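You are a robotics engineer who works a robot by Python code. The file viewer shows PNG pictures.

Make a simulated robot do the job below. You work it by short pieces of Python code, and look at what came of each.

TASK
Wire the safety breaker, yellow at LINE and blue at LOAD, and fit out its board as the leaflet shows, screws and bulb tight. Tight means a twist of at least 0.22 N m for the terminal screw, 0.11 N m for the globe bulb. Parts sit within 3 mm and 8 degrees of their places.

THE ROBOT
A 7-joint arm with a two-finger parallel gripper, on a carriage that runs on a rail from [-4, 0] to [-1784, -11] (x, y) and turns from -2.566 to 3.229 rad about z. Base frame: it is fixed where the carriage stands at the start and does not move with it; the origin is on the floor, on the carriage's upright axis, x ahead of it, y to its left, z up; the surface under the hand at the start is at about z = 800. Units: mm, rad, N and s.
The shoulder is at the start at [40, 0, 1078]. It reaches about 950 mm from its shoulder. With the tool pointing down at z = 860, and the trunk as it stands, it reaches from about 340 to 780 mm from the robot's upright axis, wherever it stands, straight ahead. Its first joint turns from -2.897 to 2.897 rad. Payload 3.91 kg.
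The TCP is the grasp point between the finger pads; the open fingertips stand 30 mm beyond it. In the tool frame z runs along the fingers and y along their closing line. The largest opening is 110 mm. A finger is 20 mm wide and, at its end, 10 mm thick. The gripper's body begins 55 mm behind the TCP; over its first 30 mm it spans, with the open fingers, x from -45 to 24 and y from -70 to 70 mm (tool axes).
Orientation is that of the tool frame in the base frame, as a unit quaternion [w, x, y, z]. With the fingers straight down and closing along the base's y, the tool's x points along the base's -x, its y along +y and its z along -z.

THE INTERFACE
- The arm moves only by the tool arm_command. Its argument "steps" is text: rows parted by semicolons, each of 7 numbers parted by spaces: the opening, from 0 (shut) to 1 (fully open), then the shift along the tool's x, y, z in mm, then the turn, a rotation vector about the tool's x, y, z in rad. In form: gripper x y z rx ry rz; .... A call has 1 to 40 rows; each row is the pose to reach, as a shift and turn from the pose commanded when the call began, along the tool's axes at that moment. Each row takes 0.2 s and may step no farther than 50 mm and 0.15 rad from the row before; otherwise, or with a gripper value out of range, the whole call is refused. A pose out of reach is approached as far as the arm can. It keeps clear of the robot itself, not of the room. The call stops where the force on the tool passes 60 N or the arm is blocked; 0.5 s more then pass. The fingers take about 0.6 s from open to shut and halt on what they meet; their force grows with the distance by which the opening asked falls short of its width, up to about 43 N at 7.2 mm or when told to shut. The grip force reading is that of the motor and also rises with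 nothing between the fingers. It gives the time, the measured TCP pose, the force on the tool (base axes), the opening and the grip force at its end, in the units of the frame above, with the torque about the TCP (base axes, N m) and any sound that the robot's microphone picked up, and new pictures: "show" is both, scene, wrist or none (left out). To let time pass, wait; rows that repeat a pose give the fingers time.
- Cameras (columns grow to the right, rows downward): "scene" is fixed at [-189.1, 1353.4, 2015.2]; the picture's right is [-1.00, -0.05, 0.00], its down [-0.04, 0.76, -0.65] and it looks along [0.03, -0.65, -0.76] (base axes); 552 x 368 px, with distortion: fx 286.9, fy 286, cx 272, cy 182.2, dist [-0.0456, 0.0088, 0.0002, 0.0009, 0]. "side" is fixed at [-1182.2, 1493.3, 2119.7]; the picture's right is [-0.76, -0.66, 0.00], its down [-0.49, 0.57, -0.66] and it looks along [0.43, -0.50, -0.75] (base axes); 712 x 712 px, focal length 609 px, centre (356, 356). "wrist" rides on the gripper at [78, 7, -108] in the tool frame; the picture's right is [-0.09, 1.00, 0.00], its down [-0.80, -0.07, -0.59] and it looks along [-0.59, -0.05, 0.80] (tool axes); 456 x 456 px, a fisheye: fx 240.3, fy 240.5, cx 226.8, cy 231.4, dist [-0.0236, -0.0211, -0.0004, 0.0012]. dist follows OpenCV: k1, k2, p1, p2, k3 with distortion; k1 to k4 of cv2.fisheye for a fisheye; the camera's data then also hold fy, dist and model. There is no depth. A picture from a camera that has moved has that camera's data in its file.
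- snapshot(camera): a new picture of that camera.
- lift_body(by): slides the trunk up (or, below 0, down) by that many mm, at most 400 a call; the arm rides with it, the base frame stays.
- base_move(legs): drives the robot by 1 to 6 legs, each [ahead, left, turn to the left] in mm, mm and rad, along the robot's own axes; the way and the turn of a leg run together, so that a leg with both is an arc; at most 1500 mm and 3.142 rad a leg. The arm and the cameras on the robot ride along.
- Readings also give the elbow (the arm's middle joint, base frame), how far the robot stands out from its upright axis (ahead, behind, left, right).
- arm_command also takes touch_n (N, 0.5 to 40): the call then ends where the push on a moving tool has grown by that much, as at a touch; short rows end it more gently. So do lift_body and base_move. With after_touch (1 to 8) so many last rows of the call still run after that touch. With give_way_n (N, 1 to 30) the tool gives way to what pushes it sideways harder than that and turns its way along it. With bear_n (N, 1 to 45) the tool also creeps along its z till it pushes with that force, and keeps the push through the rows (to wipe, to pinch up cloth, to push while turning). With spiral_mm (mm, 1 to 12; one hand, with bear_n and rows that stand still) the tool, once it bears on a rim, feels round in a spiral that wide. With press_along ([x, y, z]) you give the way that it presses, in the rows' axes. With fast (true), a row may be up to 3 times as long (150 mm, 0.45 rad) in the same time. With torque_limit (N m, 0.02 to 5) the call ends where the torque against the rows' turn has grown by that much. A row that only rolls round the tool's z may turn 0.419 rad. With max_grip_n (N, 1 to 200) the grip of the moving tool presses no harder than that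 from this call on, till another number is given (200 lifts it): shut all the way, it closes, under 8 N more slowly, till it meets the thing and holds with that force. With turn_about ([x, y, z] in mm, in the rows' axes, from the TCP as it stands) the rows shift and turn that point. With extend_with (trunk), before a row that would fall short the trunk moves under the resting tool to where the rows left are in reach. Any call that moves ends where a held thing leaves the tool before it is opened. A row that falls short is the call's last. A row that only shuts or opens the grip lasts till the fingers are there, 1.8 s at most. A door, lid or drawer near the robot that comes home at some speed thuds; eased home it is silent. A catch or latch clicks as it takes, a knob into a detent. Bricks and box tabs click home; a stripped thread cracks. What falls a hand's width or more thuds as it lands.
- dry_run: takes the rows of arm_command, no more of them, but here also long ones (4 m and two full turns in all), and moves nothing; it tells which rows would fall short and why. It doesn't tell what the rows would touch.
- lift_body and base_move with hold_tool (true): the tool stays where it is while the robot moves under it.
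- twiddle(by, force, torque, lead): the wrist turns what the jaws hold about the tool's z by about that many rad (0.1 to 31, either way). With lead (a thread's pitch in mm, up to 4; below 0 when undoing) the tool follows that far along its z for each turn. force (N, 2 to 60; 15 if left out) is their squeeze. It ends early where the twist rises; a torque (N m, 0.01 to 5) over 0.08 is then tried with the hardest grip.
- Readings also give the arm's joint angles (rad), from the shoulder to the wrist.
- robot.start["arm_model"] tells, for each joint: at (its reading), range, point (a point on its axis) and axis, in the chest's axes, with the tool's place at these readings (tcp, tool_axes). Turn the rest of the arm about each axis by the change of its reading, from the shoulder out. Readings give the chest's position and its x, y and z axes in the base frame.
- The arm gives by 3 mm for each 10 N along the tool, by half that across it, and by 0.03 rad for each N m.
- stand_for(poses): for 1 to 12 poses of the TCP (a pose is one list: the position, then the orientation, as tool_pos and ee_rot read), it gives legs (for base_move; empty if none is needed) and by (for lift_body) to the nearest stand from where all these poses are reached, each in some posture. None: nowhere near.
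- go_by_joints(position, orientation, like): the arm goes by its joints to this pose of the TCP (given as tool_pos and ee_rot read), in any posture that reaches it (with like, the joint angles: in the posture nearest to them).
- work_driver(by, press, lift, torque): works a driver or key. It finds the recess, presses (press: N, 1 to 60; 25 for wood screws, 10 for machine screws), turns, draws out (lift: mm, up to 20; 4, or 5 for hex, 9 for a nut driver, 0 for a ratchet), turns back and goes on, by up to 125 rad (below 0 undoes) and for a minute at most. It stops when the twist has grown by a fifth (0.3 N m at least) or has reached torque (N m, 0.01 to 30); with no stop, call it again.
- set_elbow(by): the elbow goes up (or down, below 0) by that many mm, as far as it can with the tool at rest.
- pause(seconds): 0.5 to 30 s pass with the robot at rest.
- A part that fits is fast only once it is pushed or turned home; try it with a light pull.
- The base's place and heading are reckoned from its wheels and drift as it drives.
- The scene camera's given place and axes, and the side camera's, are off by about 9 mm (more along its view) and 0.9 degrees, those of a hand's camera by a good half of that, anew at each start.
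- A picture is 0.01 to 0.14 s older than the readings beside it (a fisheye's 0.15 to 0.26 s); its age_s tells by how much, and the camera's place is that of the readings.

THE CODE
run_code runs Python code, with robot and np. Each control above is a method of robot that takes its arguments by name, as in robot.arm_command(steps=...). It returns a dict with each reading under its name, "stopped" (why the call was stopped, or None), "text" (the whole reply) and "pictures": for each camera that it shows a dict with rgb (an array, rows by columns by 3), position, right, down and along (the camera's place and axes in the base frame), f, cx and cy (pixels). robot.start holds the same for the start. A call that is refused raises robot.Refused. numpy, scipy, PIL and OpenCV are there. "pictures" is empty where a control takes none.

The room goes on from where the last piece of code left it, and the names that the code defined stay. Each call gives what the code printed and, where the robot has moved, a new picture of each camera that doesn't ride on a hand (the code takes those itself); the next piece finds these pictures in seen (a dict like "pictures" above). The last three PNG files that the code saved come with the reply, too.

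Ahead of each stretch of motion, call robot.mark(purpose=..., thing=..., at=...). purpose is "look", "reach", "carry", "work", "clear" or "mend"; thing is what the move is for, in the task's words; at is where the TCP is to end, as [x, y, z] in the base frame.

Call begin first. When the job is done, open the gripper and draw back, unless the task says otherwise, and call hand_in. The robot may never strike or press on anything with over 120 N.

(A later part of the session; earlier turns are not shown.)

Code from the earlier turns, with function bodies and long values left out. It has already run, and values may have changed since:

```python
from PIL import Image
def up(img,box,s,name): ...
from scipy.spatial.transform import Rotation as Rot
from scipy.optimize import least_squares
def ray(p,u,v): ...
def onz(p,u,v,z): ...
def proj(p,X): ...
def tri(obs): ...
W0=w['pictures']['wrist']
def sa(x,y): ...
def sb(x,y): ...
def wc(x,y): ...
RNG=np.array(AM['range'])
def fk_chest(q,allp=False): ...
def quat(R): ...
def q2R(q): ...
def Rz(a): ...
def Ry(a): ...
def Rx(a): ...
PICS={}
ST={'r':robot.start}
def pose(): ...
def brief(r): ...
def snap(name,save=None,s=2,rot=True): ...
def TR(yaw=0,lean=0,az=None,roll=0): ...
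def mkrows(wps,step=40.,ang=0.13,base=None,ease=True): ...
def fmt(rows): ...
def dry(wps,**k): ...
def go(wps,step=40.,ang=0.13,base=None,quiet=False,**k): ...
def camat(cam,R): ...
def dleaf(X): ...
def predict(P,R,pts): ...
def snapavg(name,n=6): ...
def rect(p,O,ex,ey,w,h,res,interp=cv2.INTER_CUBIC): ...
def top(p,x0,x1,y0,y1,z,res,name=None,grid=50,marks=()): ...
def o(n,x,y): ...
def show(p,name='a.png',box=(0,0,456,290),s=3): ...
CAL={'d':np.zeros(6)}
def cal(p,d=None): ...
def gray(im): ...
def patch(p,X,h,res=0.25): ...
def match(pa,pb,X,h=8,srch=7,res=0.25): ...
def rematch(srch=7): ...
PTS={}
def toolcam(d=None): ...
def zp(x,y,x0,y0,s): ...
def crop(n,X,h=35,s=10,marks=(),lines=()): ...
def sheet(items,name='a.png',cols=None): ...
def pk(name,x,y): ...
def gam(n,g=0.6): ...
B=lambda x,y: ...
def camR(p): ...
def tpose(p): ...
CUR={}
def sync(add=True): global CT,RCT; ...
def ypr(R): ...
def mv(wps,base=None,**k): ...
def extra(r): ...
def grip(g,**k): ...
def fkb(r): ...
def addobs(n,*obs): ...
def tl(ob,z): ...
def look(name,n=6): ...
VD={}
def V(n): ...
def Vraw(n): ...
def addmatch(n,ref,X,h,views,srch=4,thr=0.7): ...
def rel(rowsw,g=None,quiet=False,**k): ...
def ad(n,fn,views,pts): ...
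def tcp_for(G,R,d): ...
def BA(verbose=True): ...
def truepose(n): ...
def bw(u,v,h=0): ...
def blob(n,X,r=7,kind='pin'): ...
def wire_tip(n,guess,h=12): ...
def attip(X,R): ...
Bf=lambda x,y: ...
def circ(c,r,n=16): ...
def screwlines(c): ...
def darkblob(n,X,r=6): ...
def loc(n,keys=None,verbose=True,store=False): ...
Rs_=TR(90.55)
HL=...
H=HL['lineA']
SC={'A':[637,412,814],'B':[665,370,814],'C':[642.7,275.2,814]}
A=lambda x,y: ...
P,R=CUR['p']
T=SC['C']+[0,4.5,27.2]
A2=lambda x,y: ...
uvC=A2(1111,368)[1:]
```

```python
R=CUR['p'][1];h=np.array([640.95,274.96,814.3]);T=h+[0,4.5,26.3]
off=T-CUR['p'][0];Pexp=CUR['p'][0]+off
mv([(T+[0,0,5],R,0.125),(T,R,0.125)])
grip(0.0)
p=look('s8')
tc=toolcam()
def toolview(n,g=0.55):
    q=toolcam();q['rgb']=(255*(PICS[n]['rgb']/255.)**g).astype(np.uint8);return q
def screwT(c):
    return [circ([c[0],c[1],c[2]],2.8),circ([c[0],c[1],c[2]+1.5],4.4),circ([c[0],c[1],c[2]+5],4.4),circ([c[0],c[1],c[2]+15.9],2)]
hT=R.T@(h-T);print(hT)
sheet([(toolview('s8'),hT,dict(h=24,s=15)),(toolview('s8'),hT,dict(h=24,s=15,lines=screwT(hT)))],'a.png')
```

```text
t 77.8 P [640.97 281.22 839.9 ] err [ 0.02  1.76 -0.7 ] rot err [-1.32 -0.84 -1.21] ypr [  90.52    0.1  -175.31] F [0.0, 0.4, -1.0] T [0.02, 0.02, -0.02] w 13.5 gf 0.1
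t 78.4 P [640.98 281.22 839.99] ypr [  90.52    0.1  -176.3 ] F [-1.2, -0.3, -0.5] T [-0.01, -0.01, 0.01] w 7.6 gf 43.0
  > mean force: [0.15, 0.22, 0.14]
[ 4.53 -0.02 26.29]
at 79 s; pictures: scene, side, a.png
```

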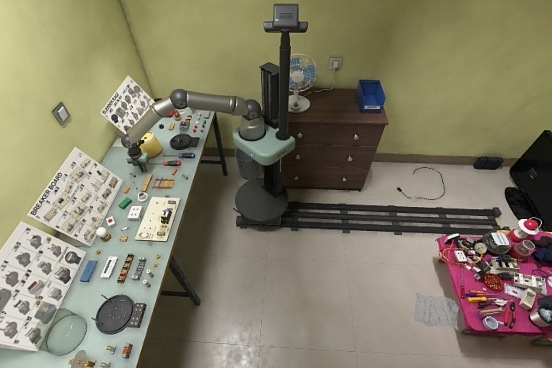

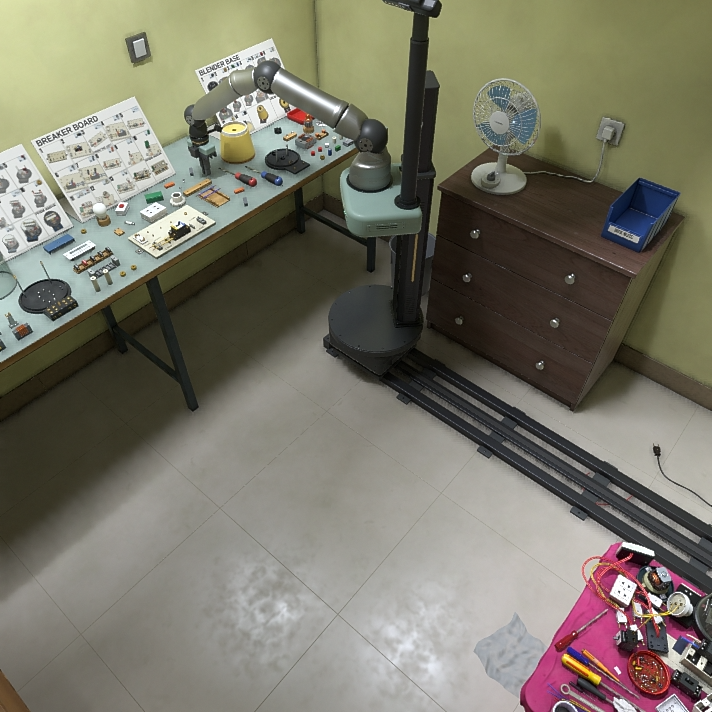

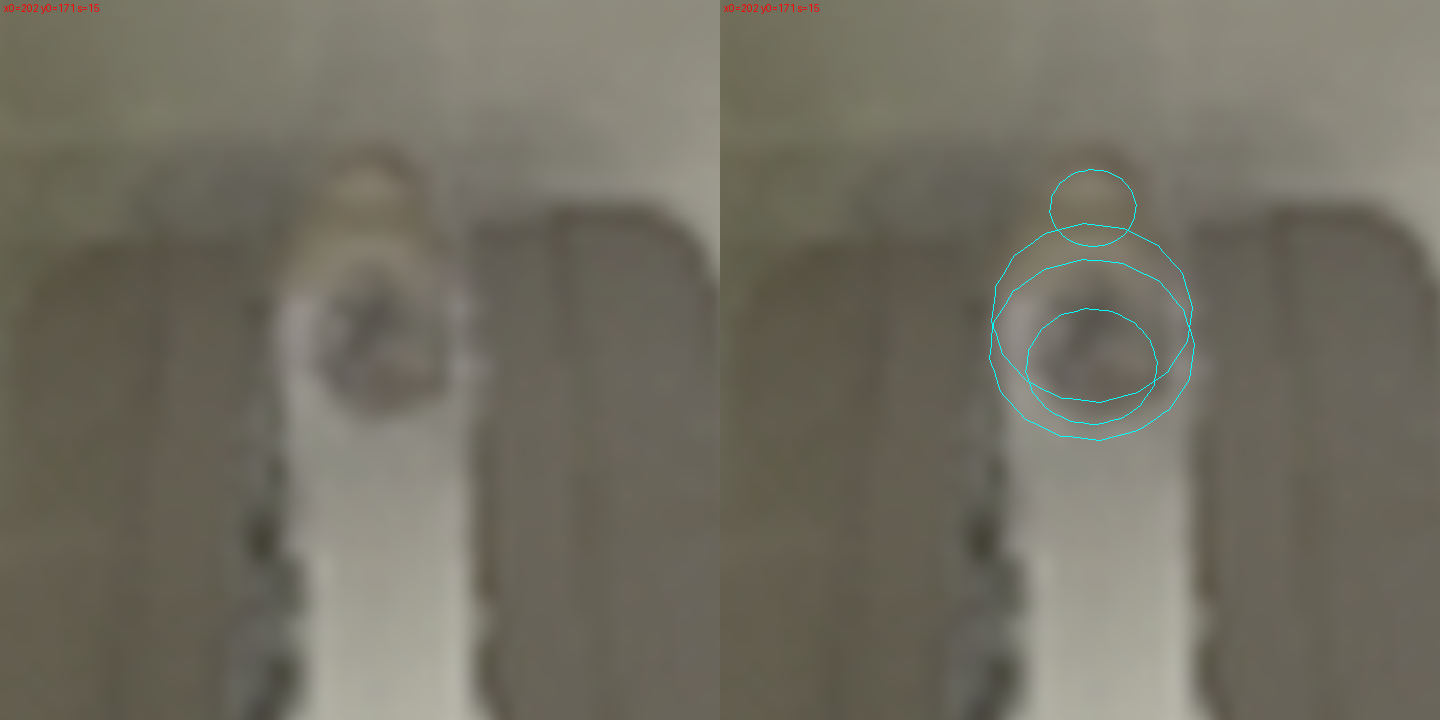

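```python
TIP=np.array([5.4,0.25,42.1])
HL['lineA']=np.array([415.75,622.15,833]);HL['lineB']=np.array([398.8,622.0,833])
H=HL['lineB'];T=H-Rs_@TIP
robot.mark(purpose='carry',thing='terminal screw',at=T.tolist())
P,R=CUR['p']
mv([(P+[0,0,30],Rs_,None,30),([610,330,900],Rs_),([415,605,910],Rs_),(T+[2,0,24],Rs_),(T+[0,0,4],Rs_,None,10)])
p=look('s9');Pt,Rt=loc('s9',store=True);tw=Pt+Rt@TIP;print('tip',tw,tw-H)
sheet([(gam('s9',.6),H,dict(h=30,s=12)),(gam('s9',.6),H,dict(h=30,s=12,lines=screwlines(tw+[0,0,15.8])+[circ(H,4.3),circ(HL['lineA']+[0,0,7.8],4.4)]))],'a.png')
```

```text
t 82.6 P [397.95 626.5  879.79] err [-1.05 -0.9   0.69] rot err [1.64 1.49 0.24] ypr [ 90.56   0.13 132.26] F [-0.4, -0.1, 0.7] T [0.02, 0.02, -0.03] w 7.6 gf 42.7
s9 loc {'s1': [0.0, 0.0], 's2': [0.0, -0.0], 'l1': [0.0, -0.1], 'l2': [0.1, 0.0], 'rA': [-0.0, -0.0], 'rB': [-0.1, 0.0]} true [398.39 626.18 878.81] minus reading [-0.01 -0.35 -0.62] [ 90.57   0.12 156.61]
tip [398.11 620.82 836.71] [-0.69 -1.18  3.71]
at 83 s; pictures: scene, side, a.png
```

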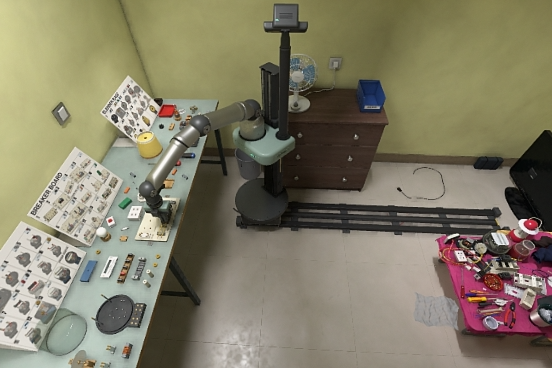

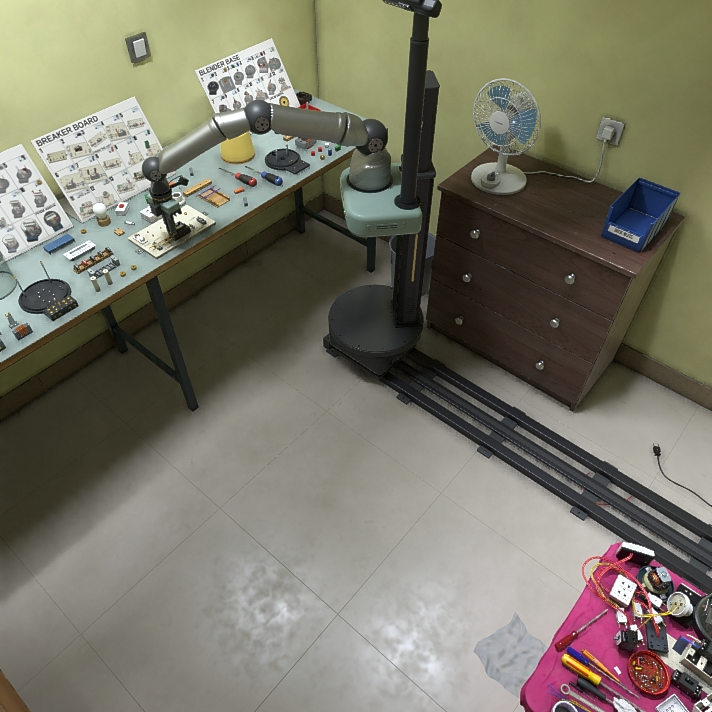

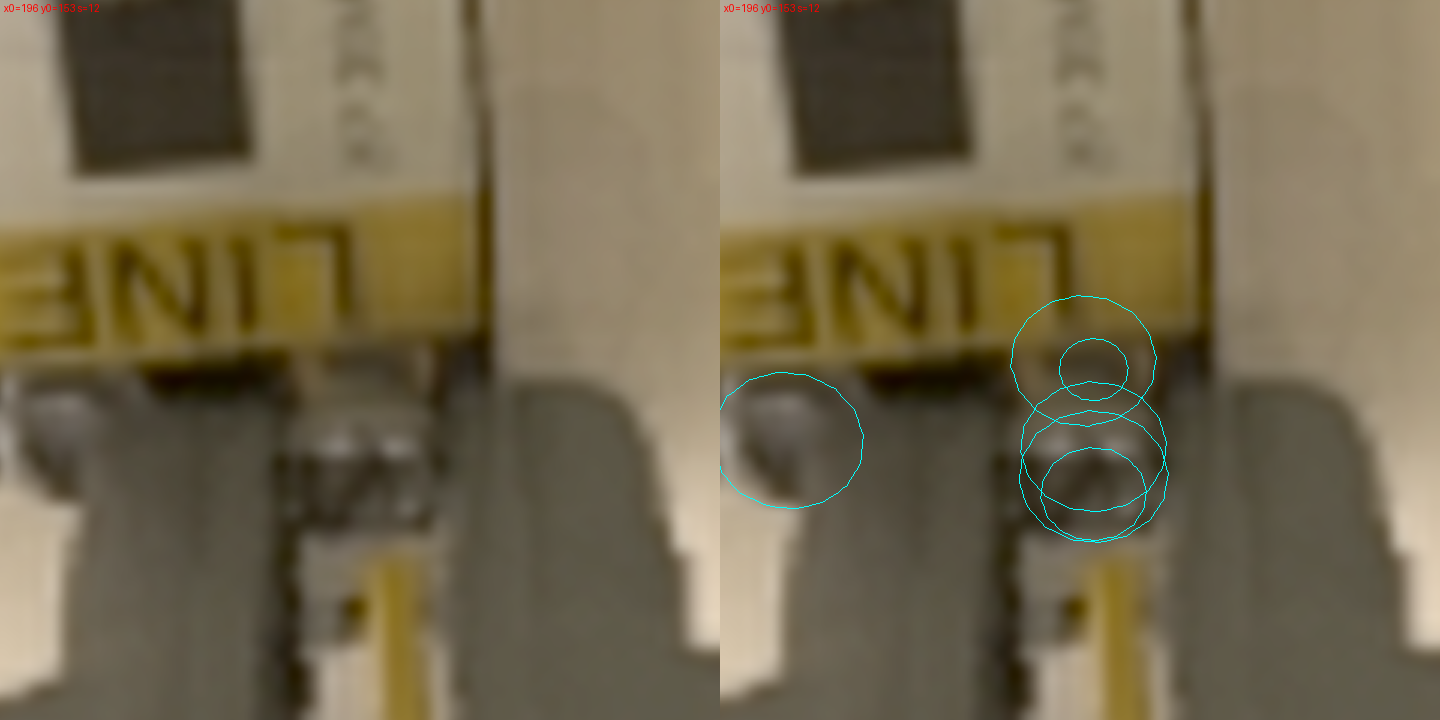

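```python
mv([attip(H+[0,0,1.8],Rt),attip(H+[0,0,0.6],Rt),attip(H+[0,0,-9],Rt)+(None,2)],touch_n=2.5)
p=look('s10');Pt,Rt=loc('s10');tw=Pt+Rt@TIP;print('tip',tw-H,ST['r']['text'].split('\n')[3:6])
sheet([(gam('s10',.6),H,dict(h=30,s=12)),(gam('s10',.6),H,dict(h=30,s=12,lines=screwlines(tw+[0,0,15.8])+[circ(H,4.3),circ(HL['lineA']+[0,0,7.8],4.4)]))],'a.png')
```

```text
t 84.7 P [400.7  627.54 872.9 ] err [1.62 0.17 6.8 ] rot err [1.1  1.   0.74] ypr [ 90.62   0.2  146.82] F [-0.5, -0.4, 1.0] T [-0.01, -0.02, -0.05] w 7.6 gf 43.0
  STOP: stopped in row 6: the force on the tool changed by as much as was asked; the commanded pose now lies on the row's line, as far along as the tool got
  > stopped in row 6: the force on the tool changed by as much as was asked; the commanded pose now lies on the row's line, as far along as the tool got
s10 loc {'s1': [-0.1, 0.0], 's2': [-0.1, -0.0], 'l1': [-0.1, 0.0], 'l2': [0.1, -0.1], 'rA': [0.1, 0.0], 'rB': [0.1, 0.0]} true [399.52 627.55 872.99] minus reading [-1.18  0.01  0.08] [ 90.61   0.2  148.25]
tip [ 0.4   0.22 -2.12] ['wrist_force: [0.4, -0.2, 0.0]', 'mean force: [0.05, -0.35, 0.79]', 'torque: [-0.01, 0.03, 0.01]']
at 85 s; pictures: scene, side, a.png
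```

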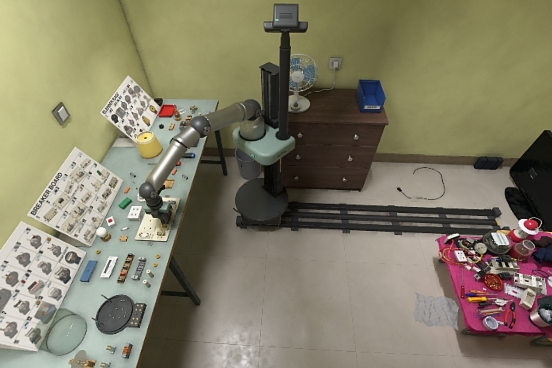

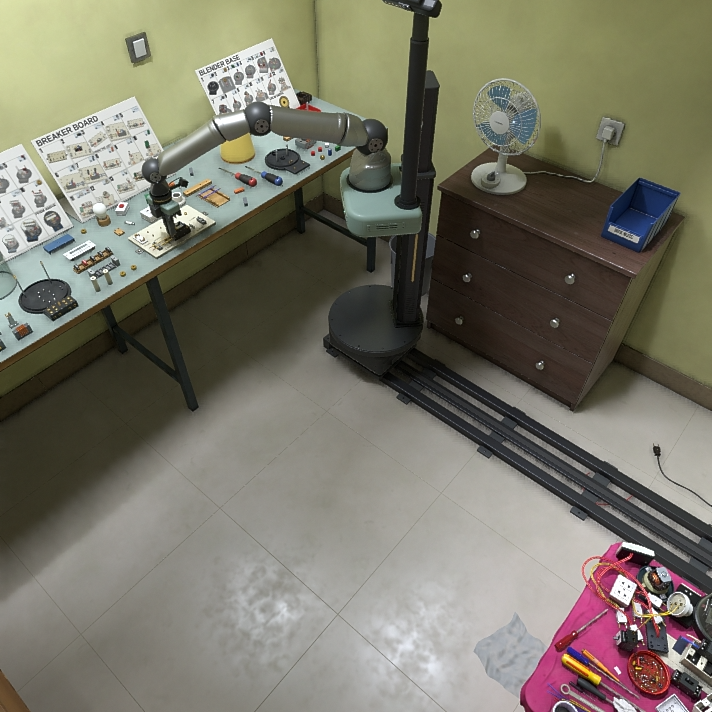

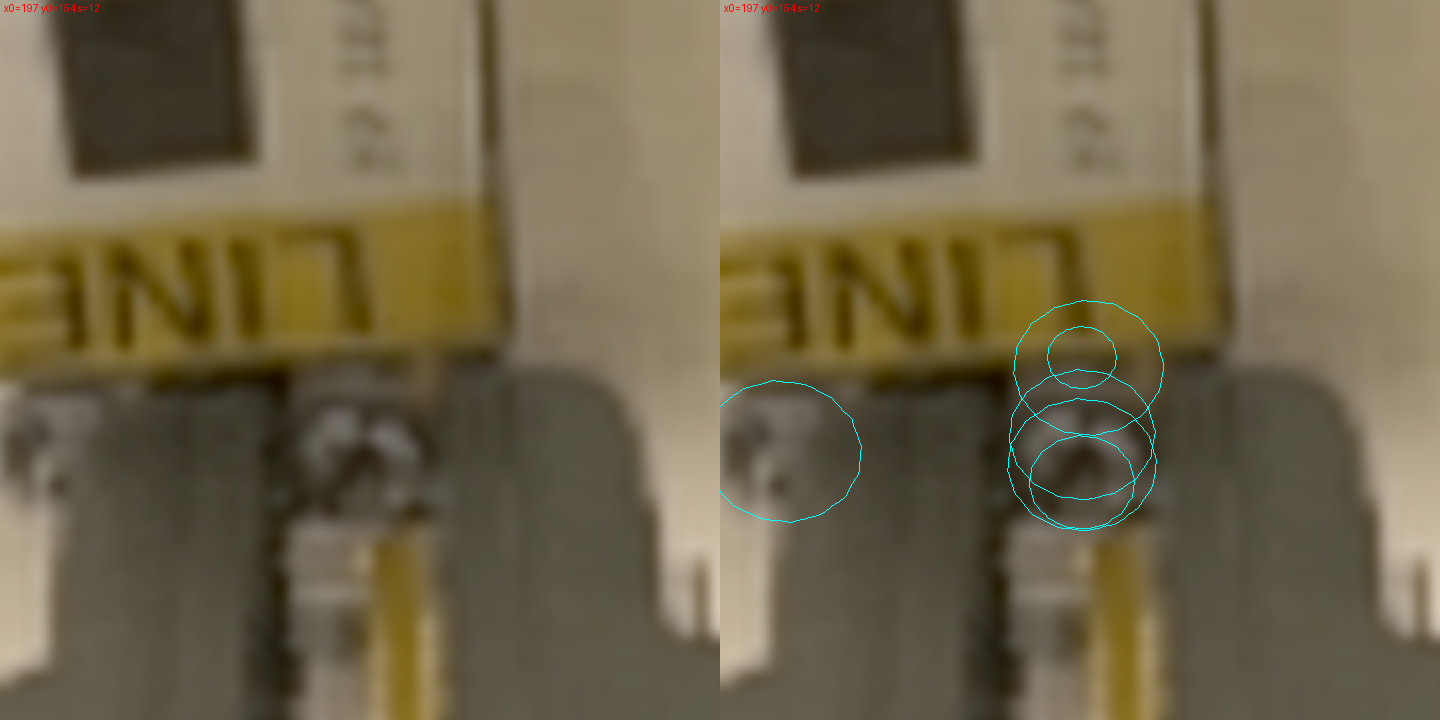

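```python
r=rel([(-0.3,-0.1,-1.5),(-0.3,-0.1,-3),(-0.3,-0.1,-3),(-0.3,-0.1,-3)])
p=look('s11');Pt,Rt=loc('s11');tw=Pt+Rt@TIP;print('tip',tw-H,ST['r']['text'].split('\n')[3:6])
```

```text
t 86.1 P [399.35 627.26 871.76] ypr [90.57  0.35 30.11] F [1.8, 1.0, 5.4] T [-0.03, -0.12, 0.01] w 7.6 gf 43.4
  > mean force: [1.99, 0.22, 4.93]
s11 loc {'s1': [-0.1, 0.1], 's2': [-0.0, 0.0], 'l1': [-0.1, 0.1], 'l2': [0.2, -0.0], 'rA': [0.1, -0.0], 'rB': [-0.0, -0.1]} true [399.22 627.53 872.56] minus reading [-0.13  0.27  0.78] [90.59  0.36 30.43]
tip [ 0.45  0.26 -2.56] ['wrist_force: [2.1, 0.4, 5.3]', 'mean force: [1.42, 0.6, 5.08]', 'torque: [-0.03, -0.11, 0.03]']
at 87 s; pictures: scene, side
```

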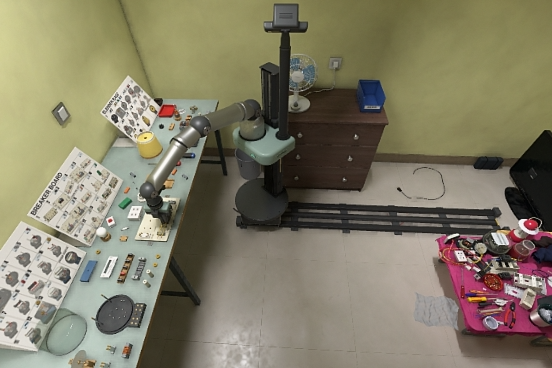

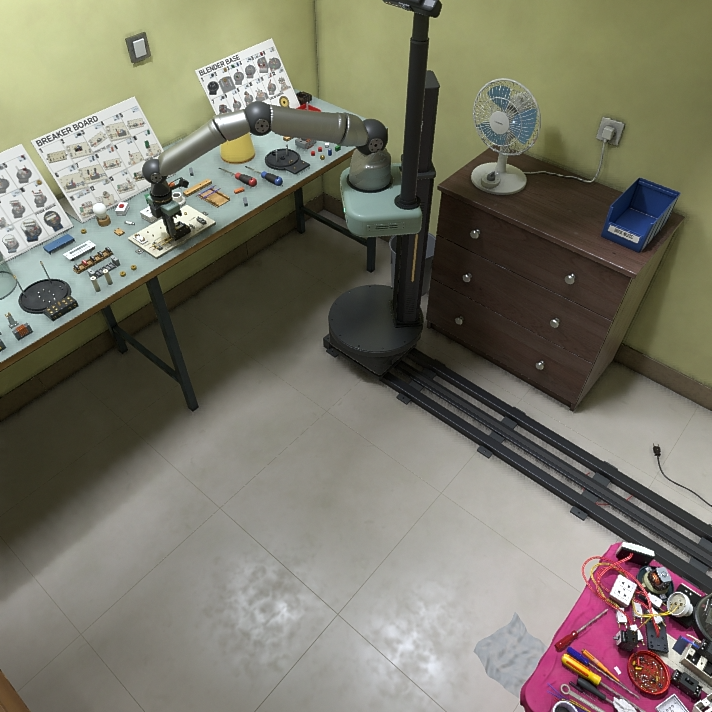

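```python
robot.mark(purpose='clear',thing='terminal screw',at=[399,625,905])
rel([(0.2,0,2.8),(0.2,0,2.8)])
grip(0.105)
p=look('s12');Pt,Rt=loc('s12')
sheet([(gam('s11',.6),H,dict(h=30,s=12)),(gam('s12',.6),H,dict(h=30,s=12))],'a.png')
```

```text
t 87.2 P [399.01 627.84 873.11] ypr [90.6   0.04 17.14] F [-1.3, -0.3, 0.8] T [0.0, 0.02, 0.0] w 7.6 gf 43.2
t 87.8 P [399.01 627.81 873.18] ypr [ 90.58   0.03 168.43] F [0.7, 0.5, -0.1] T [0.0, -0.01, -0.01] w 11.8 gf 0.0
  > mean force: [-0.34, -0.04, 0.25]
s12 loc {'s1': [0.1, 0.0], 's2': [-0.1, -0.1], 'l1': [-0.1, 0.1], 'l2': [0.1, -0.1], 'rA': [0.0, -0.1], 'rB': [-0.0, 0.0]} true [398.65 627.54 872.91] minus reading [-0.45 -0.16 -0.16] [ 90.58   0.04 158.9 ]
at 88 s; pictures: scene, side, a.png
```

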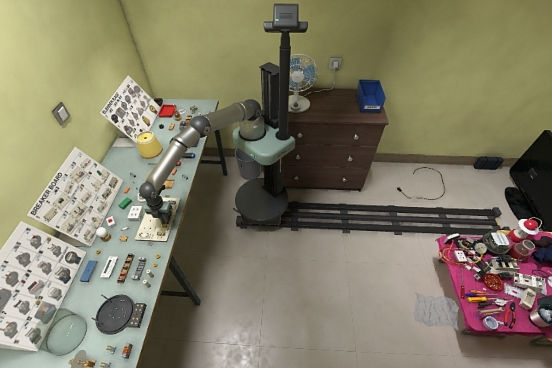

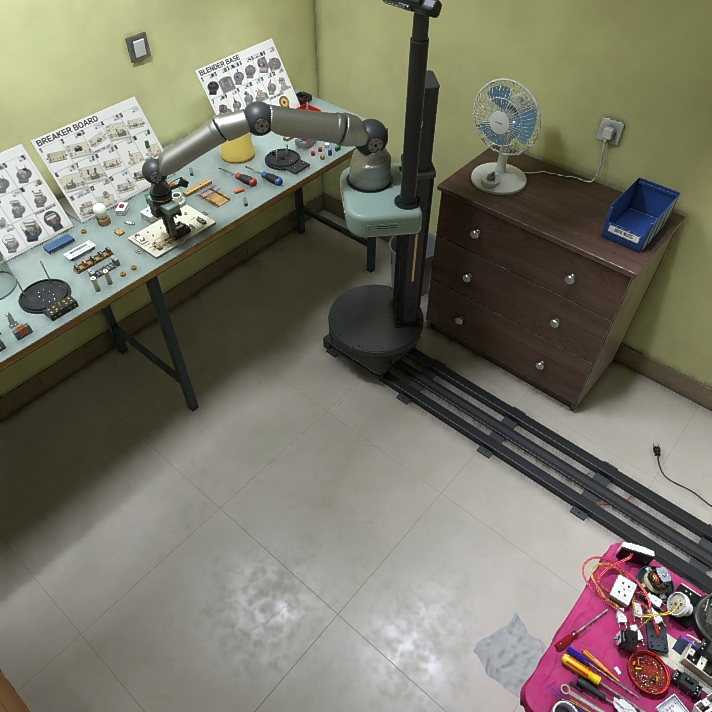

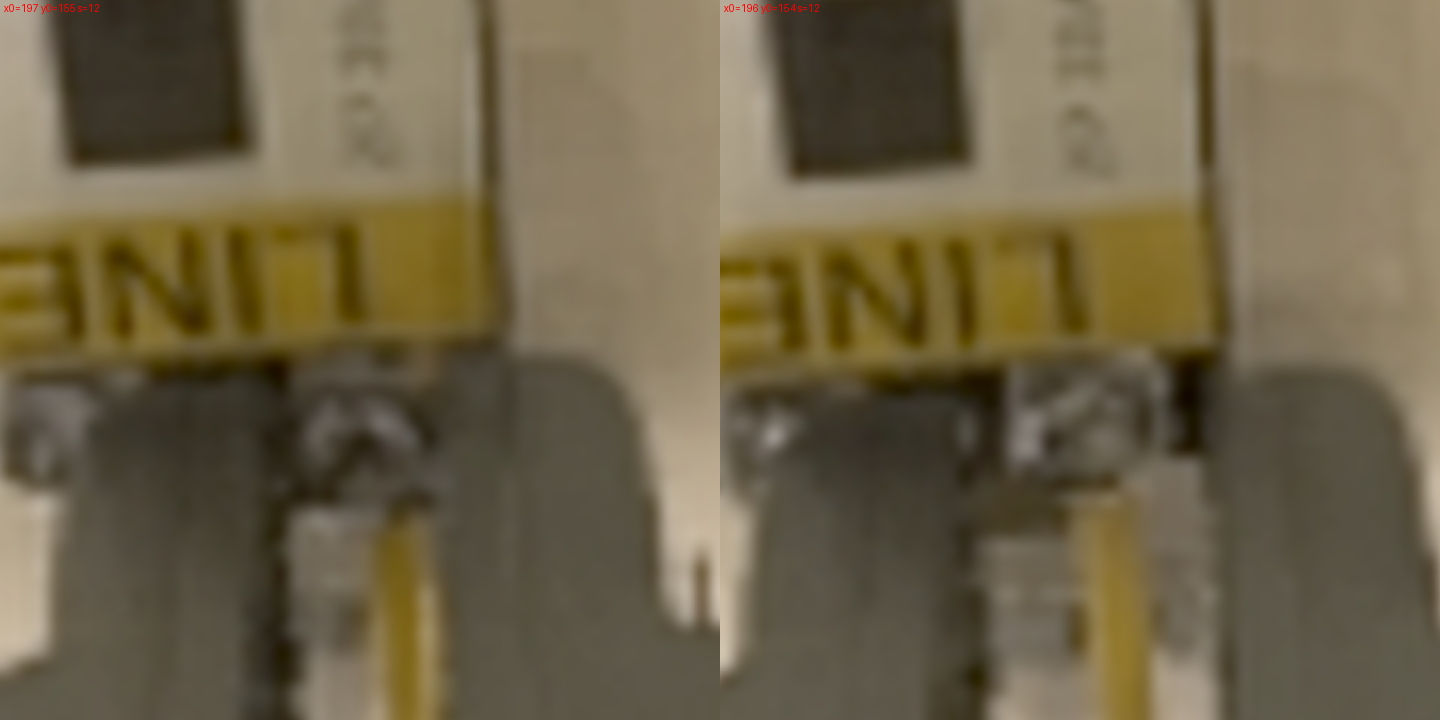

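```python
PICS['W0']=dict(W0)
top(V('o1'),330,660,110,330,812,0.33,'a.png',grid=20)
a1=np.array(top(V('s7'),420,660,170,270,812,0.25,grid=20));a2=np.array(top(V('W0'),420,660,170,270,812,0.25,grid=20));a3=np.array(top(V('b2'),420,660,170,270,812,0.25,grid=20))
Image.fromarray(np.hstack([a1,a2,a3])).save('b.png')
print(tri([(V('s7'),*zp(98,262,208,83,11)),(V('o2'),*zp(245,798-484,10,90,11)),(V('o1'),*zp(764-484,913-484,68,142,8))]))
print(tri([(V('s7'),*zp(369,243,208,83,11)),(V('o2'),*zp(238,725-484,10,90,11)),(V('o1'),*zp(778-484,884-484,68,142,8))]))
print(tri([(V('s7'),*zp(1108,326,0,0,3)),(V('o1'),*zp(893-484,676-484,68,142,8))]))
```

```text
(array([645.44, 220.05, 802.9 ]), [[-0.6, 0.8], [0.0, -0.6], [-0.2, 0.2]])
(array([630.4 , 219.92, 805.63]), [[-1.5, 1.3], [-0.4, -0.4], [0.1, -0.1]])
(array([544.45, 216.23, 816.54]), [[-0.4, 2.0], [-0.5, -0.5]])
at 88 s; pictures: a.png, b.png
```

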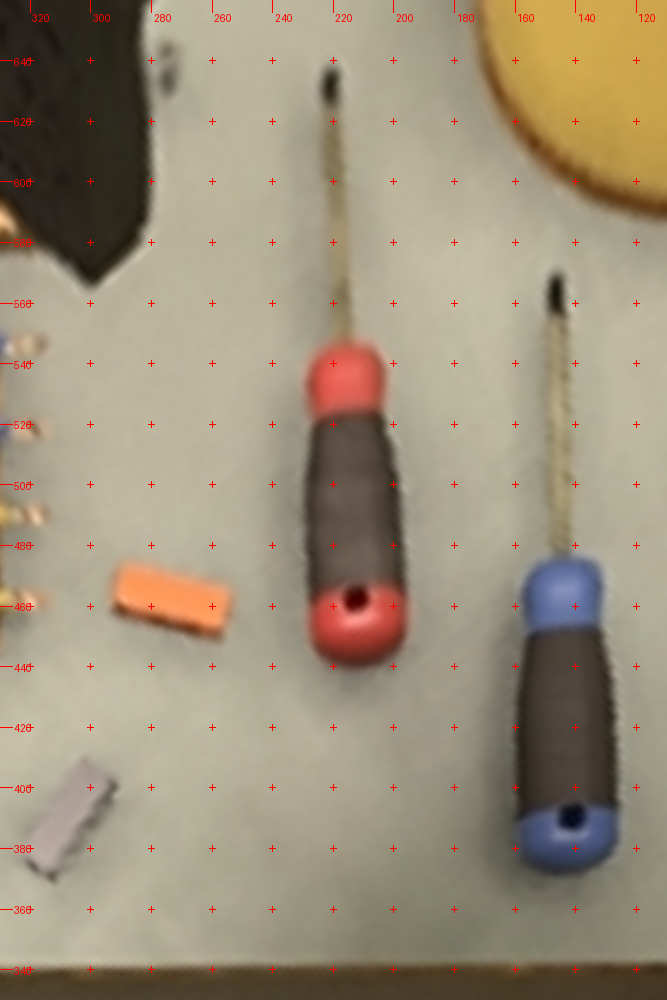

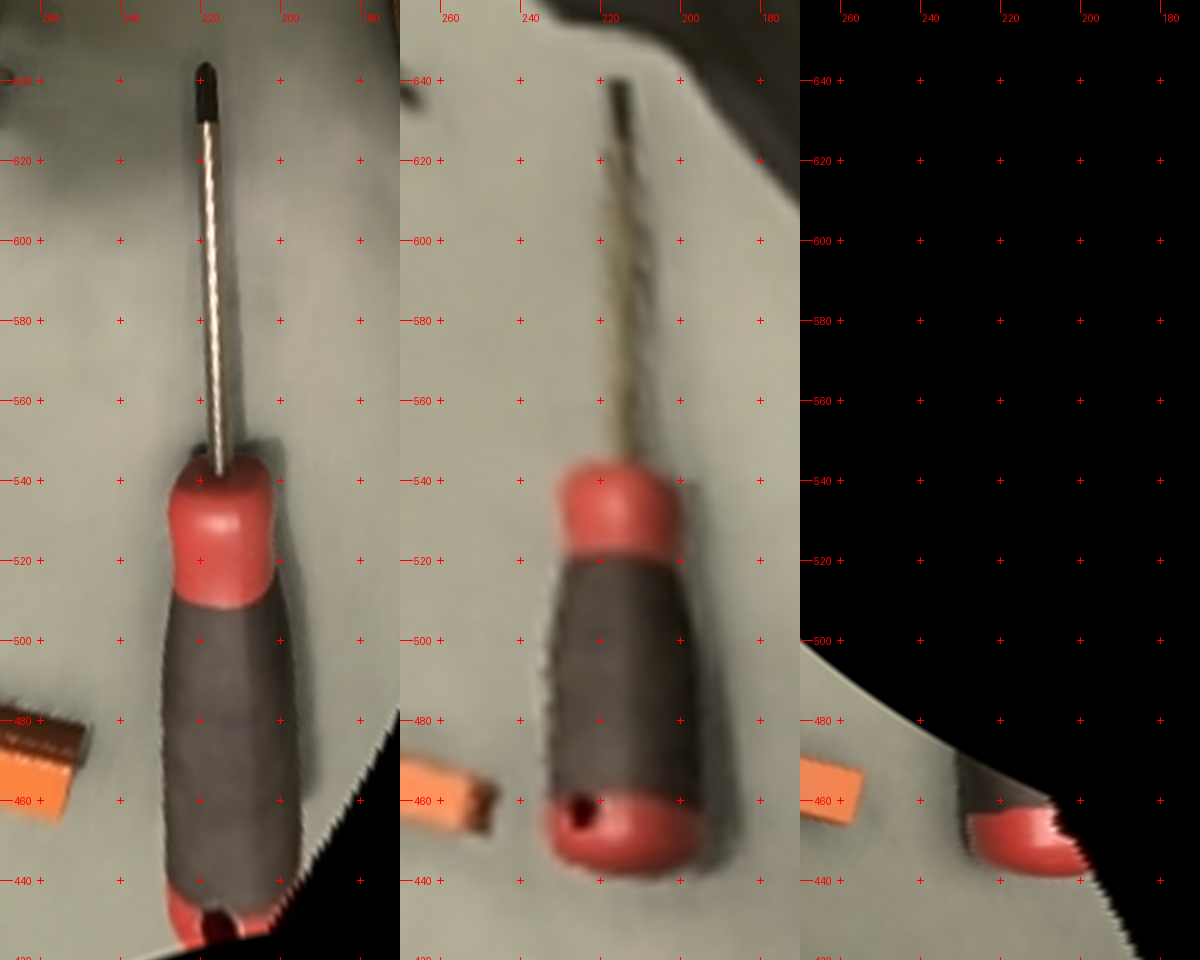

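```python
def dryl(wps,base=None):
    rows,g=mkrows(wps,step=1e4,ang=1.0,base=base or CUR['p']);r=robot.dry_run(steps=fmt(rows));print(len(rows),'rows:',r['text']);return r
CH={'R':np.array(ST['r']['chest axes']).T,'p':np.array(ST['r']['chest position'])}
def fkw(q,dz=0,allp=False):
    out=fk_chest(q,True);p=CH['R']@out[0]+CH['p']+[0,0,dz]
    if allp:return p,CH['R']@out[1],out[2]@CH['R'].T+CH['p']+[0,0,dz]
    return p,CH['R']@out[1]
def ik(P,R,q0,dz=0,wq=0.3):
    def res(q):
        p,R_=fkw(q,dz);return np.concatenate([p-P,200*Rot.from_matrix(R_@R.T).as_rotvec(),wq*(q-q0)])
    s=least_squares(res,np.clip(q0,RNG[:,0]+1e-3,RNG[:,1]-1e-3),bounds=(RNG[:,0],RNG[:,1]));return s.x,np.linalg.norm(s.fun[:6])
def simpath(wps,dz=0,q=None,base=None):
    q=np.array(ST['r']['joint angles']) if q is None else q;p,R=base or CUR['p']
    for wp in wps:
        p1,R1=np.array(wp[0],float),wp[1];rv=Rot.from_matrix(R.T@R1).as_rotvec();n=max(1,int(max(np.linalg.norm(p1-p)/40,np.linalg.norm(rv)/0.15)));worst=0
        for i in range(1,n+1):
            q,e=ik(p+(p1-p)*i/n,R@Rot.from_rotvec(rv*i/n).as_matrix(),q,dz);worst=max(worst,e)
        pts=fkw(q,dz,True)[2];print(p1,'q',q,'err %.1f'%worst,'elbow',pts[3].round(),'wrist',pts[5].round());p,R=p1,R1
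    return q
Rg=TR(182,55,2);Ra=TR(182,87,2)
tipc=np.array([492,215,809.5])
Tg=tipc-30*Rg[:,2]
Ta=np.array([374,211,814.])
wps=[([399,620,915],TR(90.5)),([420,400,960],TR(140,15,2)),(Tg-60*Rg[:,2]+[0,0,30],Rg),(Tg,Rg),(Tg+[-103,-3.6,3],Rg),(Ta,Ra),(Ta+[0,0,100],Ra),([400,400,1030],TR(182,30,2)),([415,622,1020],TR(150))]
simpath(wps)
dryl(wps)
```

```text
[399. 620. 915.] q [-0.17  1.07 -0.01  0.91  0.01  1.16 -0.57] err 0.0 elbow [ 214.  328. 1228.] wrist [ 399.  620. 1120.]
[420. 400. 960.] q [ 0.04  0.52  0.04  1.85 -0.36  0.62 -1.34] err 0.0 elbow [ 182.  190. 1390.] wrist [ 367.  398. 1158.]
[418.32 212.43 891.12] q [-0.97  1.41 -1.24  2.54 -0.38 -0.73 -1.37] err 0.0 elbow [ -27.  405. 1130.] wrist [ 251.  207. 1009.]
[467.44 214.14 826.71] q [-0.83  1.57 -1.13  2.36 -0.26 -0.76 -1.35] err 0.0 elbow [  24.  411. 1062.] wrist [300. 208. 944.]
[364.44 210.54 829.71] q [-1.15  1.6  -1.05  2.57 -0.21 -0.69 -1.2 ] err 5.4 elbow [ -97.  390. 1050.] wrist [199. 211. 945.]
[374. 211. 814.] q [-1.51  2.06 -0.81  2.4   0.91 -0.31 -1.63] err 0.0 elbow [-181.  279.  878.] wrist [169. 204. 825.]
[374. 211. 914.] q [-1.47  1.98 -1.04  2.57  0.34 -0.38 -1.25] err 8.1 elbow [-178.  304.  910.] wrist [172. 212. 918.]
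[ 400.  400. 1030.] q [-1.1   1.08 -1.57  1.97 -2.02 -0.86 -0.02] err 6.8 elbow [ -59.  356. 1258.] wrist [ 298.  396. 1208.]
[ 415.  622. 1020.] q [-0.48  1.27 -1.32  0.68 -1.95 -1.65  1.18] err 0.0 elbow [ 154.  375. 1183.] wrist [ 415.  622. 1225.]
10 rows: would fall short: row 6, 8, 9 (row 6: joint 4 at its end (1 is at the shoulder); short by 11.0 mm and 0.0 rad; another posture of the arm reaches the last pose; with extend_with the robot looks for a place from which the rows are in reach)
at 88 s; pictures: scene, side
```

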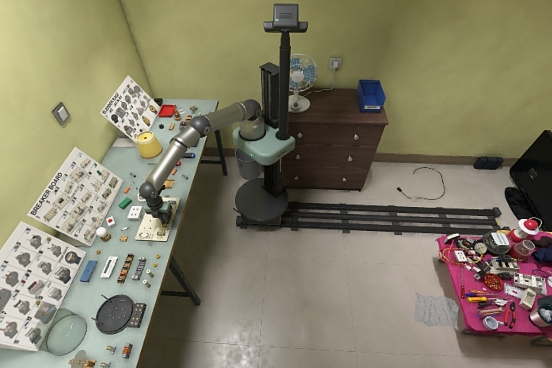

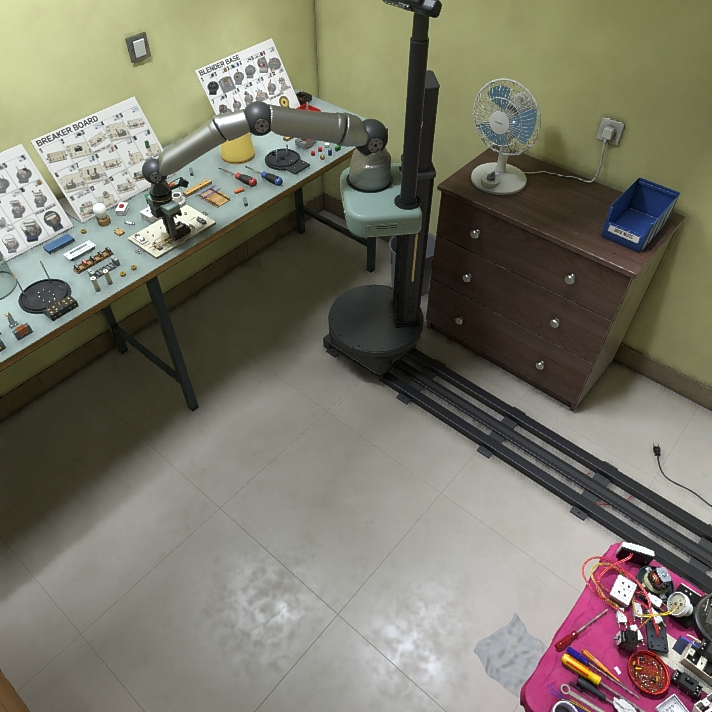

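```python
def dirv(az,down=0):
    a,d=np.radians(az),np.radians(down);return np.array([np.cos(a)*np.cos(d),np.sin(a)*np.cos(d),-np.sin(d)])
butt0=np.array([441,213,815.]);butt1=np.array([327,393,815.])
Rg=TR(182,25,2);Rg1=TR(192,25,12);Ra=TR(192,87,12)
Tg=butt0+48*dirv(2,3)-22*Rg[:,2];Tg1=butt1+48*dirv(12,3)-22*Rg1[:,2];Ta=butt1+36*dirv(12,3)
wps=[([399,620,915],TR(90.5)),([440,400,950],TR(140,10,2)),(Tg+[0,0,60],Rg),(Tg,Rg),(Tg+[0,0,40],Rg),(Tg1+[0,0,40],Rg1),(Tg1,Rg1),(Ta,Ra),(Ta+[0,0,80],TR(192,80,12)),([390,500,1030],TR(170,30,12)),([415,622,1020],TR(150))]
simpath(wps)
dryl(wps)
```

```text
[399. 620. 915.] q [-0.17  1.07 -0.01  0.91  0.01  1.16 -0.57] err 0.0 elbow [ 214.  328. 1228.] wrist [ 399.  620. 1120.]
[440. 400. 950.] q [ 0.15  0.59  0.1   1.75 -0.28  0.69 -1.46] err 0.0 elbow [ 211.  188. 1374.] wrist [ 404.  399. 1152.]
[479.61 214.35 892.43] q [ 0.13  0.54 -0.28  2.18 -0.84  0.06 -1.85] err 0.0 elbow [ 207.  169. 1386.] wrist [ 393.  211. 1078.]
[479.61 214.35 832.43] q [-0.02  0.74 -0.46  2.17 -0.73 -0.13 -1.87] err 0.0 elbow [ 223.  232. 1337.] wrist [ 393.  211. 1018.]
[479.61 214.35 872.43] q [ 0.07  0.61 -0.36  2.18 -0.77 -0.01 -1.9 ] err 0.0 elbow [ 212.  192. 1371.] wrist [ 393.  211. 1058.]
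[364.79 401.03 872.43] q [-0.42  0.64 -0.37  2.1  -0.64  0.14 -1.74] err 0.0 elbow [ 119.  270. 1362.] wrist [ 280.  383. 1058.]
[364.79 401.03 832.43] q [-0.47  0.76 -0.43  2.09 -0.62  0.05 -1.7 ] err 0.0 elbow [ 116.  303. 1331.] wrist [ 280.  383. 1018.]
[362.17 400.47 813.12] q [-1.54  2.06 -1.11  2.09  1.3  -0.09 -2.22] err 0.0 elbow [-186.  281.  886.] wrist [162. 358. 824.]
[362.17 400.47 893.12] q [-1.36  1.55 -1.1   2.25  0.82 -0.36 -2.18] err 0.0 elbow [-169.  357. 1069.] wrist [165. 358. 929.]
[ 390.  500. 1030.] q [-0.95  0.77 -1.09  1.74  0.55  0.62 -2.37] err 0.0 elbow [  -1.  308. 1340.] wrist [ 290.  479. 1208.]
[ 415.  622. 1020.] q [-0.41  1.14 -0.86  0.68  0.76  1.52 -1.87] err 0.0 elbow [ 168.  358. 1216.] wrist [ 415.  622. 1225.]
12 rows: every row is in reach
at 88 s; pictures: scene, side
```

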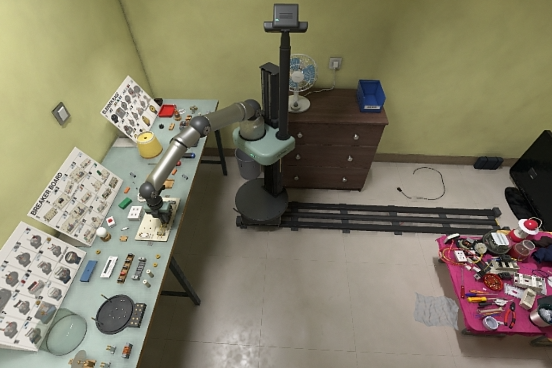

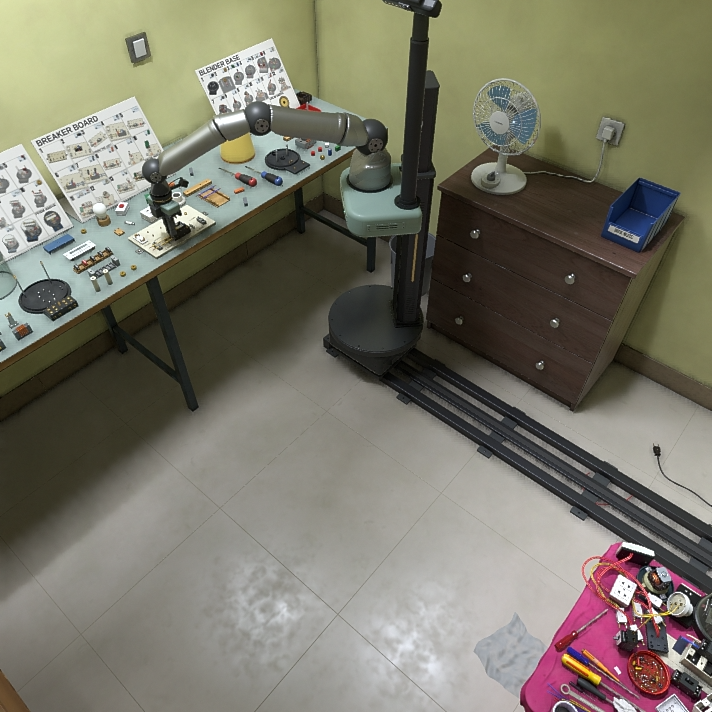

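```python
P,R=CUR['p']
mv([(P+[0,0,15],R,0.11,15),(P+[0,-3,40],R,0.2)])
p=look('d0');loc('d0',store=True);sheet([(gam('d0',.7),[407,622,840],dict(h=30,s=12))],'b.png')
Rg=TR(182,8,2);Gh=butt0+48*dirv(2,3);Tg=Gh-22*Rg[:,2]
robot.mark(purpose='reach',thing='screwdriver',at=Tg.tolist())
mv([([440,420,930],TR(135,3,2),0.3),(Tg+[-3,25,75],TR(176,8,2),0.42),(Tg+[0,0,36],Rg,0.42)])
p=look('d1');show(V('d1'))
top(V('d1'),420,660,160,300,813,0.25,'c.png',grid=20)
```

```text
t 89.2 P [398.47 624.54 911.73] err [-0.18  0.   -1.18] rot err [ 2.06 -0.29  0.79] ypr [90.63  0.13 97.53] F [0.1, 0.7, -0.9] T [0.02, -0.01, -0.02] w 21.6 gf 0.0
d0 loc {'s1': [-0.0, -0.0], 's2': [-0.1, -0.0], 'l1': [-0.1, 0.1], 'l2': [0.1, 0.1], 'rA': [-0.1, -0.0], 'rB': [0.1, -0.0]} true [398.82 624.11 912.32] minus reading [ 0.32 -0.35  0.68] [90.61  0.14 92.71]
t 93.1 P [486.8  216.05 871.84] err [0.95 1.48 1.56] rot err [-4.23 -3.34  1.19] ypr [-177.91    8.19    0.34] F [1.1, -1.2, 0.6] T [0.05, -0.03, 0.0] w 46.8 gf 0.0
at 94 s; pictures: scene, side, b.png, a.png, c.png
```

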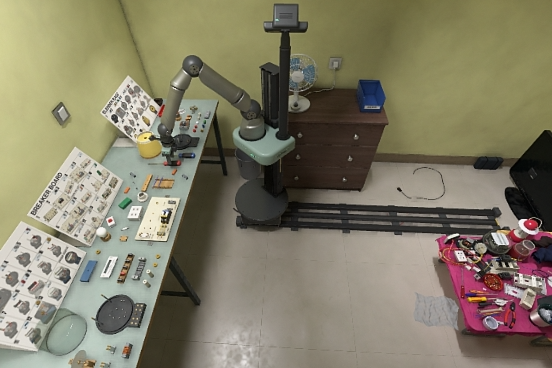

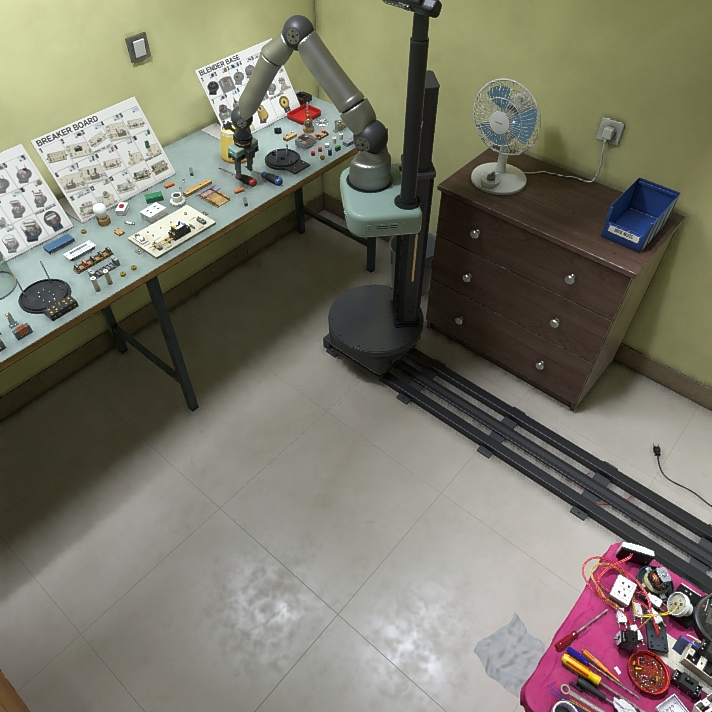

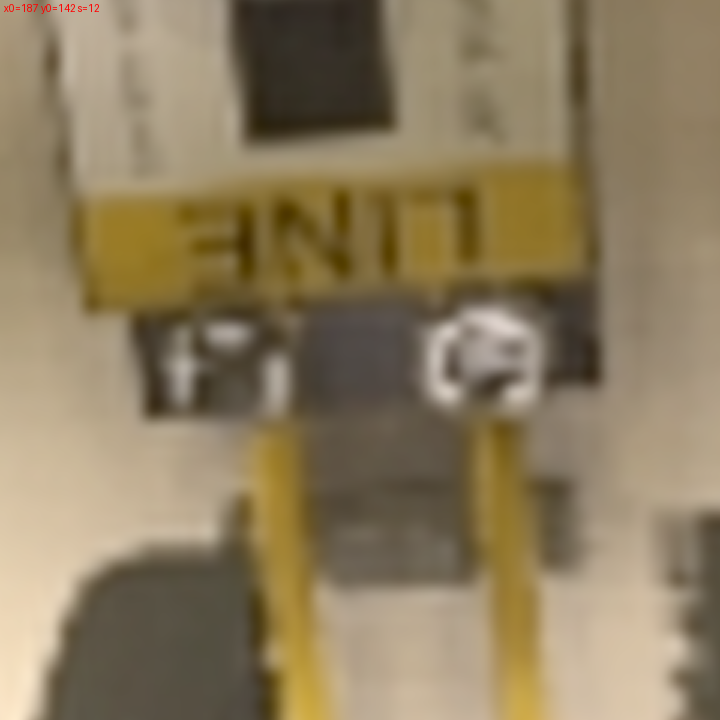

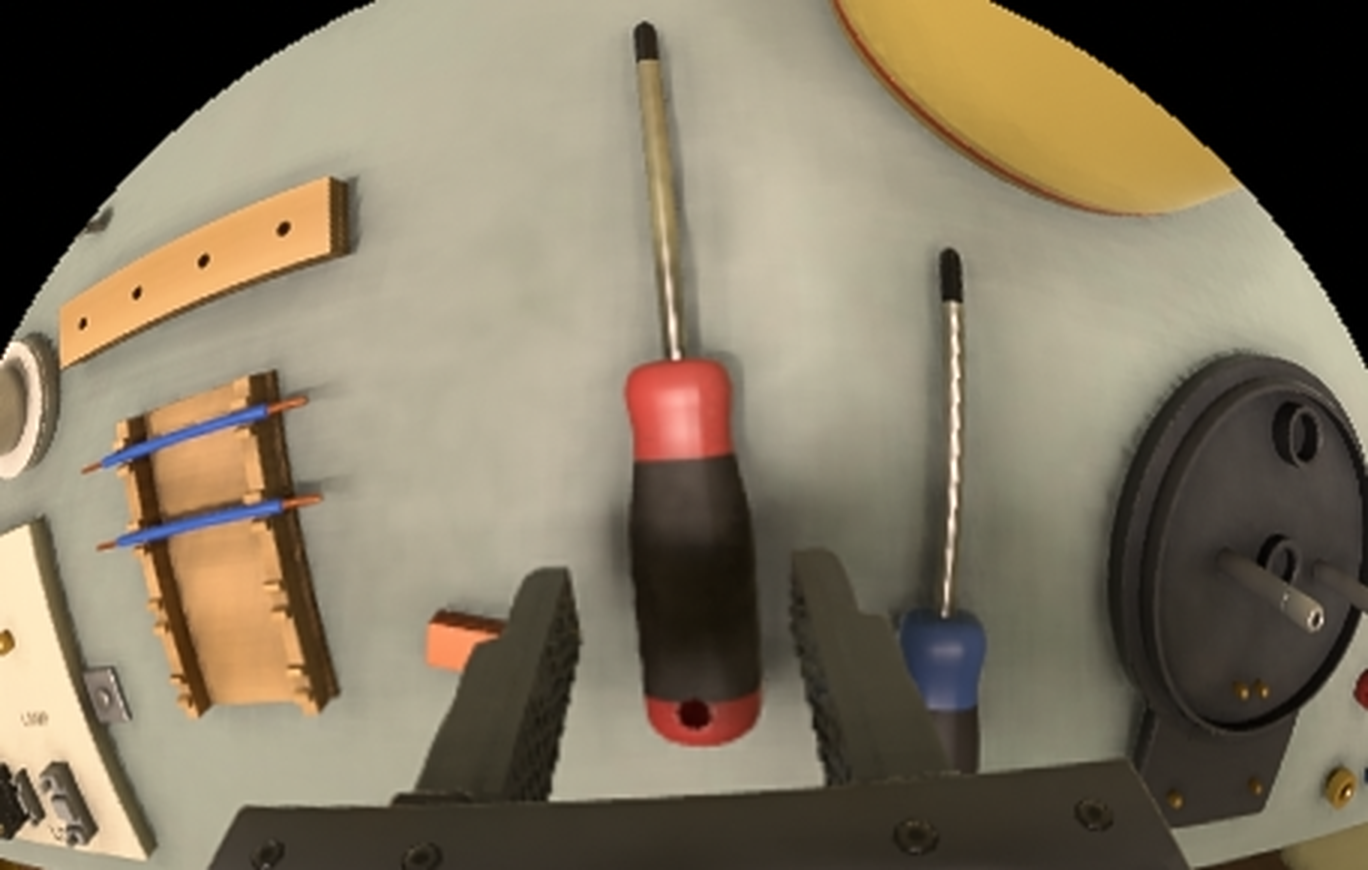

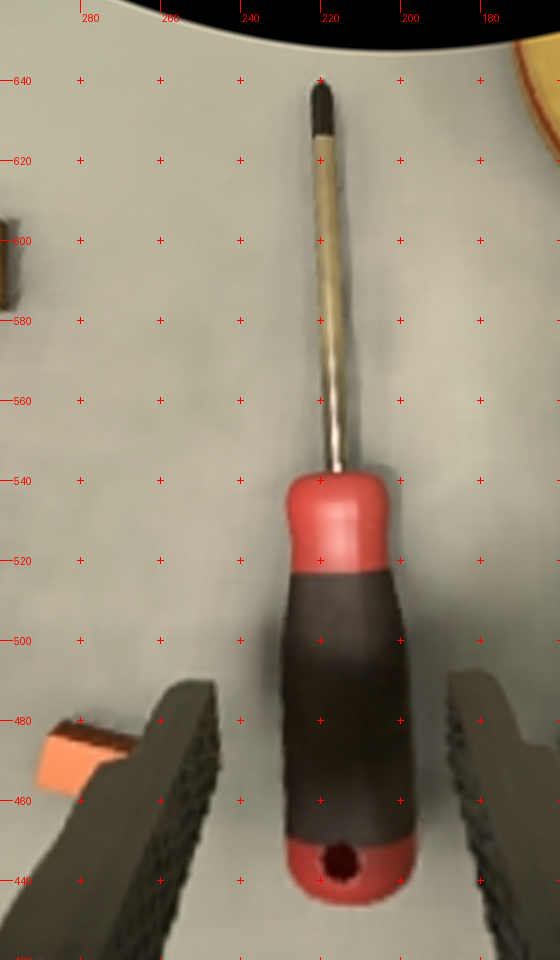

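```python
cmdpose=CUR['p']
Pt,Rt=loc('d1',['h1','h2','h3'])
sheet([(gam('d1',.6),[215,14],dict(h=20,s=12)),(gam('d1',.8),[226,128],dict(h=30,s=8)),(gam('d1',.6),[234,226],dict(h=30,s=8)),
       (gam('s7',.5),[230,105],dict(h=20,s=12)),(gam('s7',.7),[385,110],dict(h=30,s=8)),(gam('s7',.5),[430,122],dict(h=30,s=8))],'a.png',3)
# register s7 on the wire tips and the fourth hole
ob=[(PTS['tB1b'],zp(1374-968,124,338,216,11)),(PTS['tB2b'],zp(1081-968,147,338,216,11)),(2*PTS['h3']-PTS['h2'],zp(1214-968,735-484,265,213,11))]
s=least_squares(lambda x:np.concatenate([(proj(cal(PICS['s7'],CAL['d']+x),X)-u)/0.3 for X,u in ob]+[x[:3]/0.7,x[3:]]),np.zeros(6));VD['s7']=s.x;print(s.x)
```

```text
d1 loc {'h2': [-0.0, -0.1], 'h3': [-0.0, -0.0]} true [487.95 216.36 872.3 ] minus reading [1.15 0.09 0.46] [-177.96    8.21    0.31]
[-0.87  0.06  0.84 -0.05 -0.54 -0.14]
at 94 s; pictures: a.png
```

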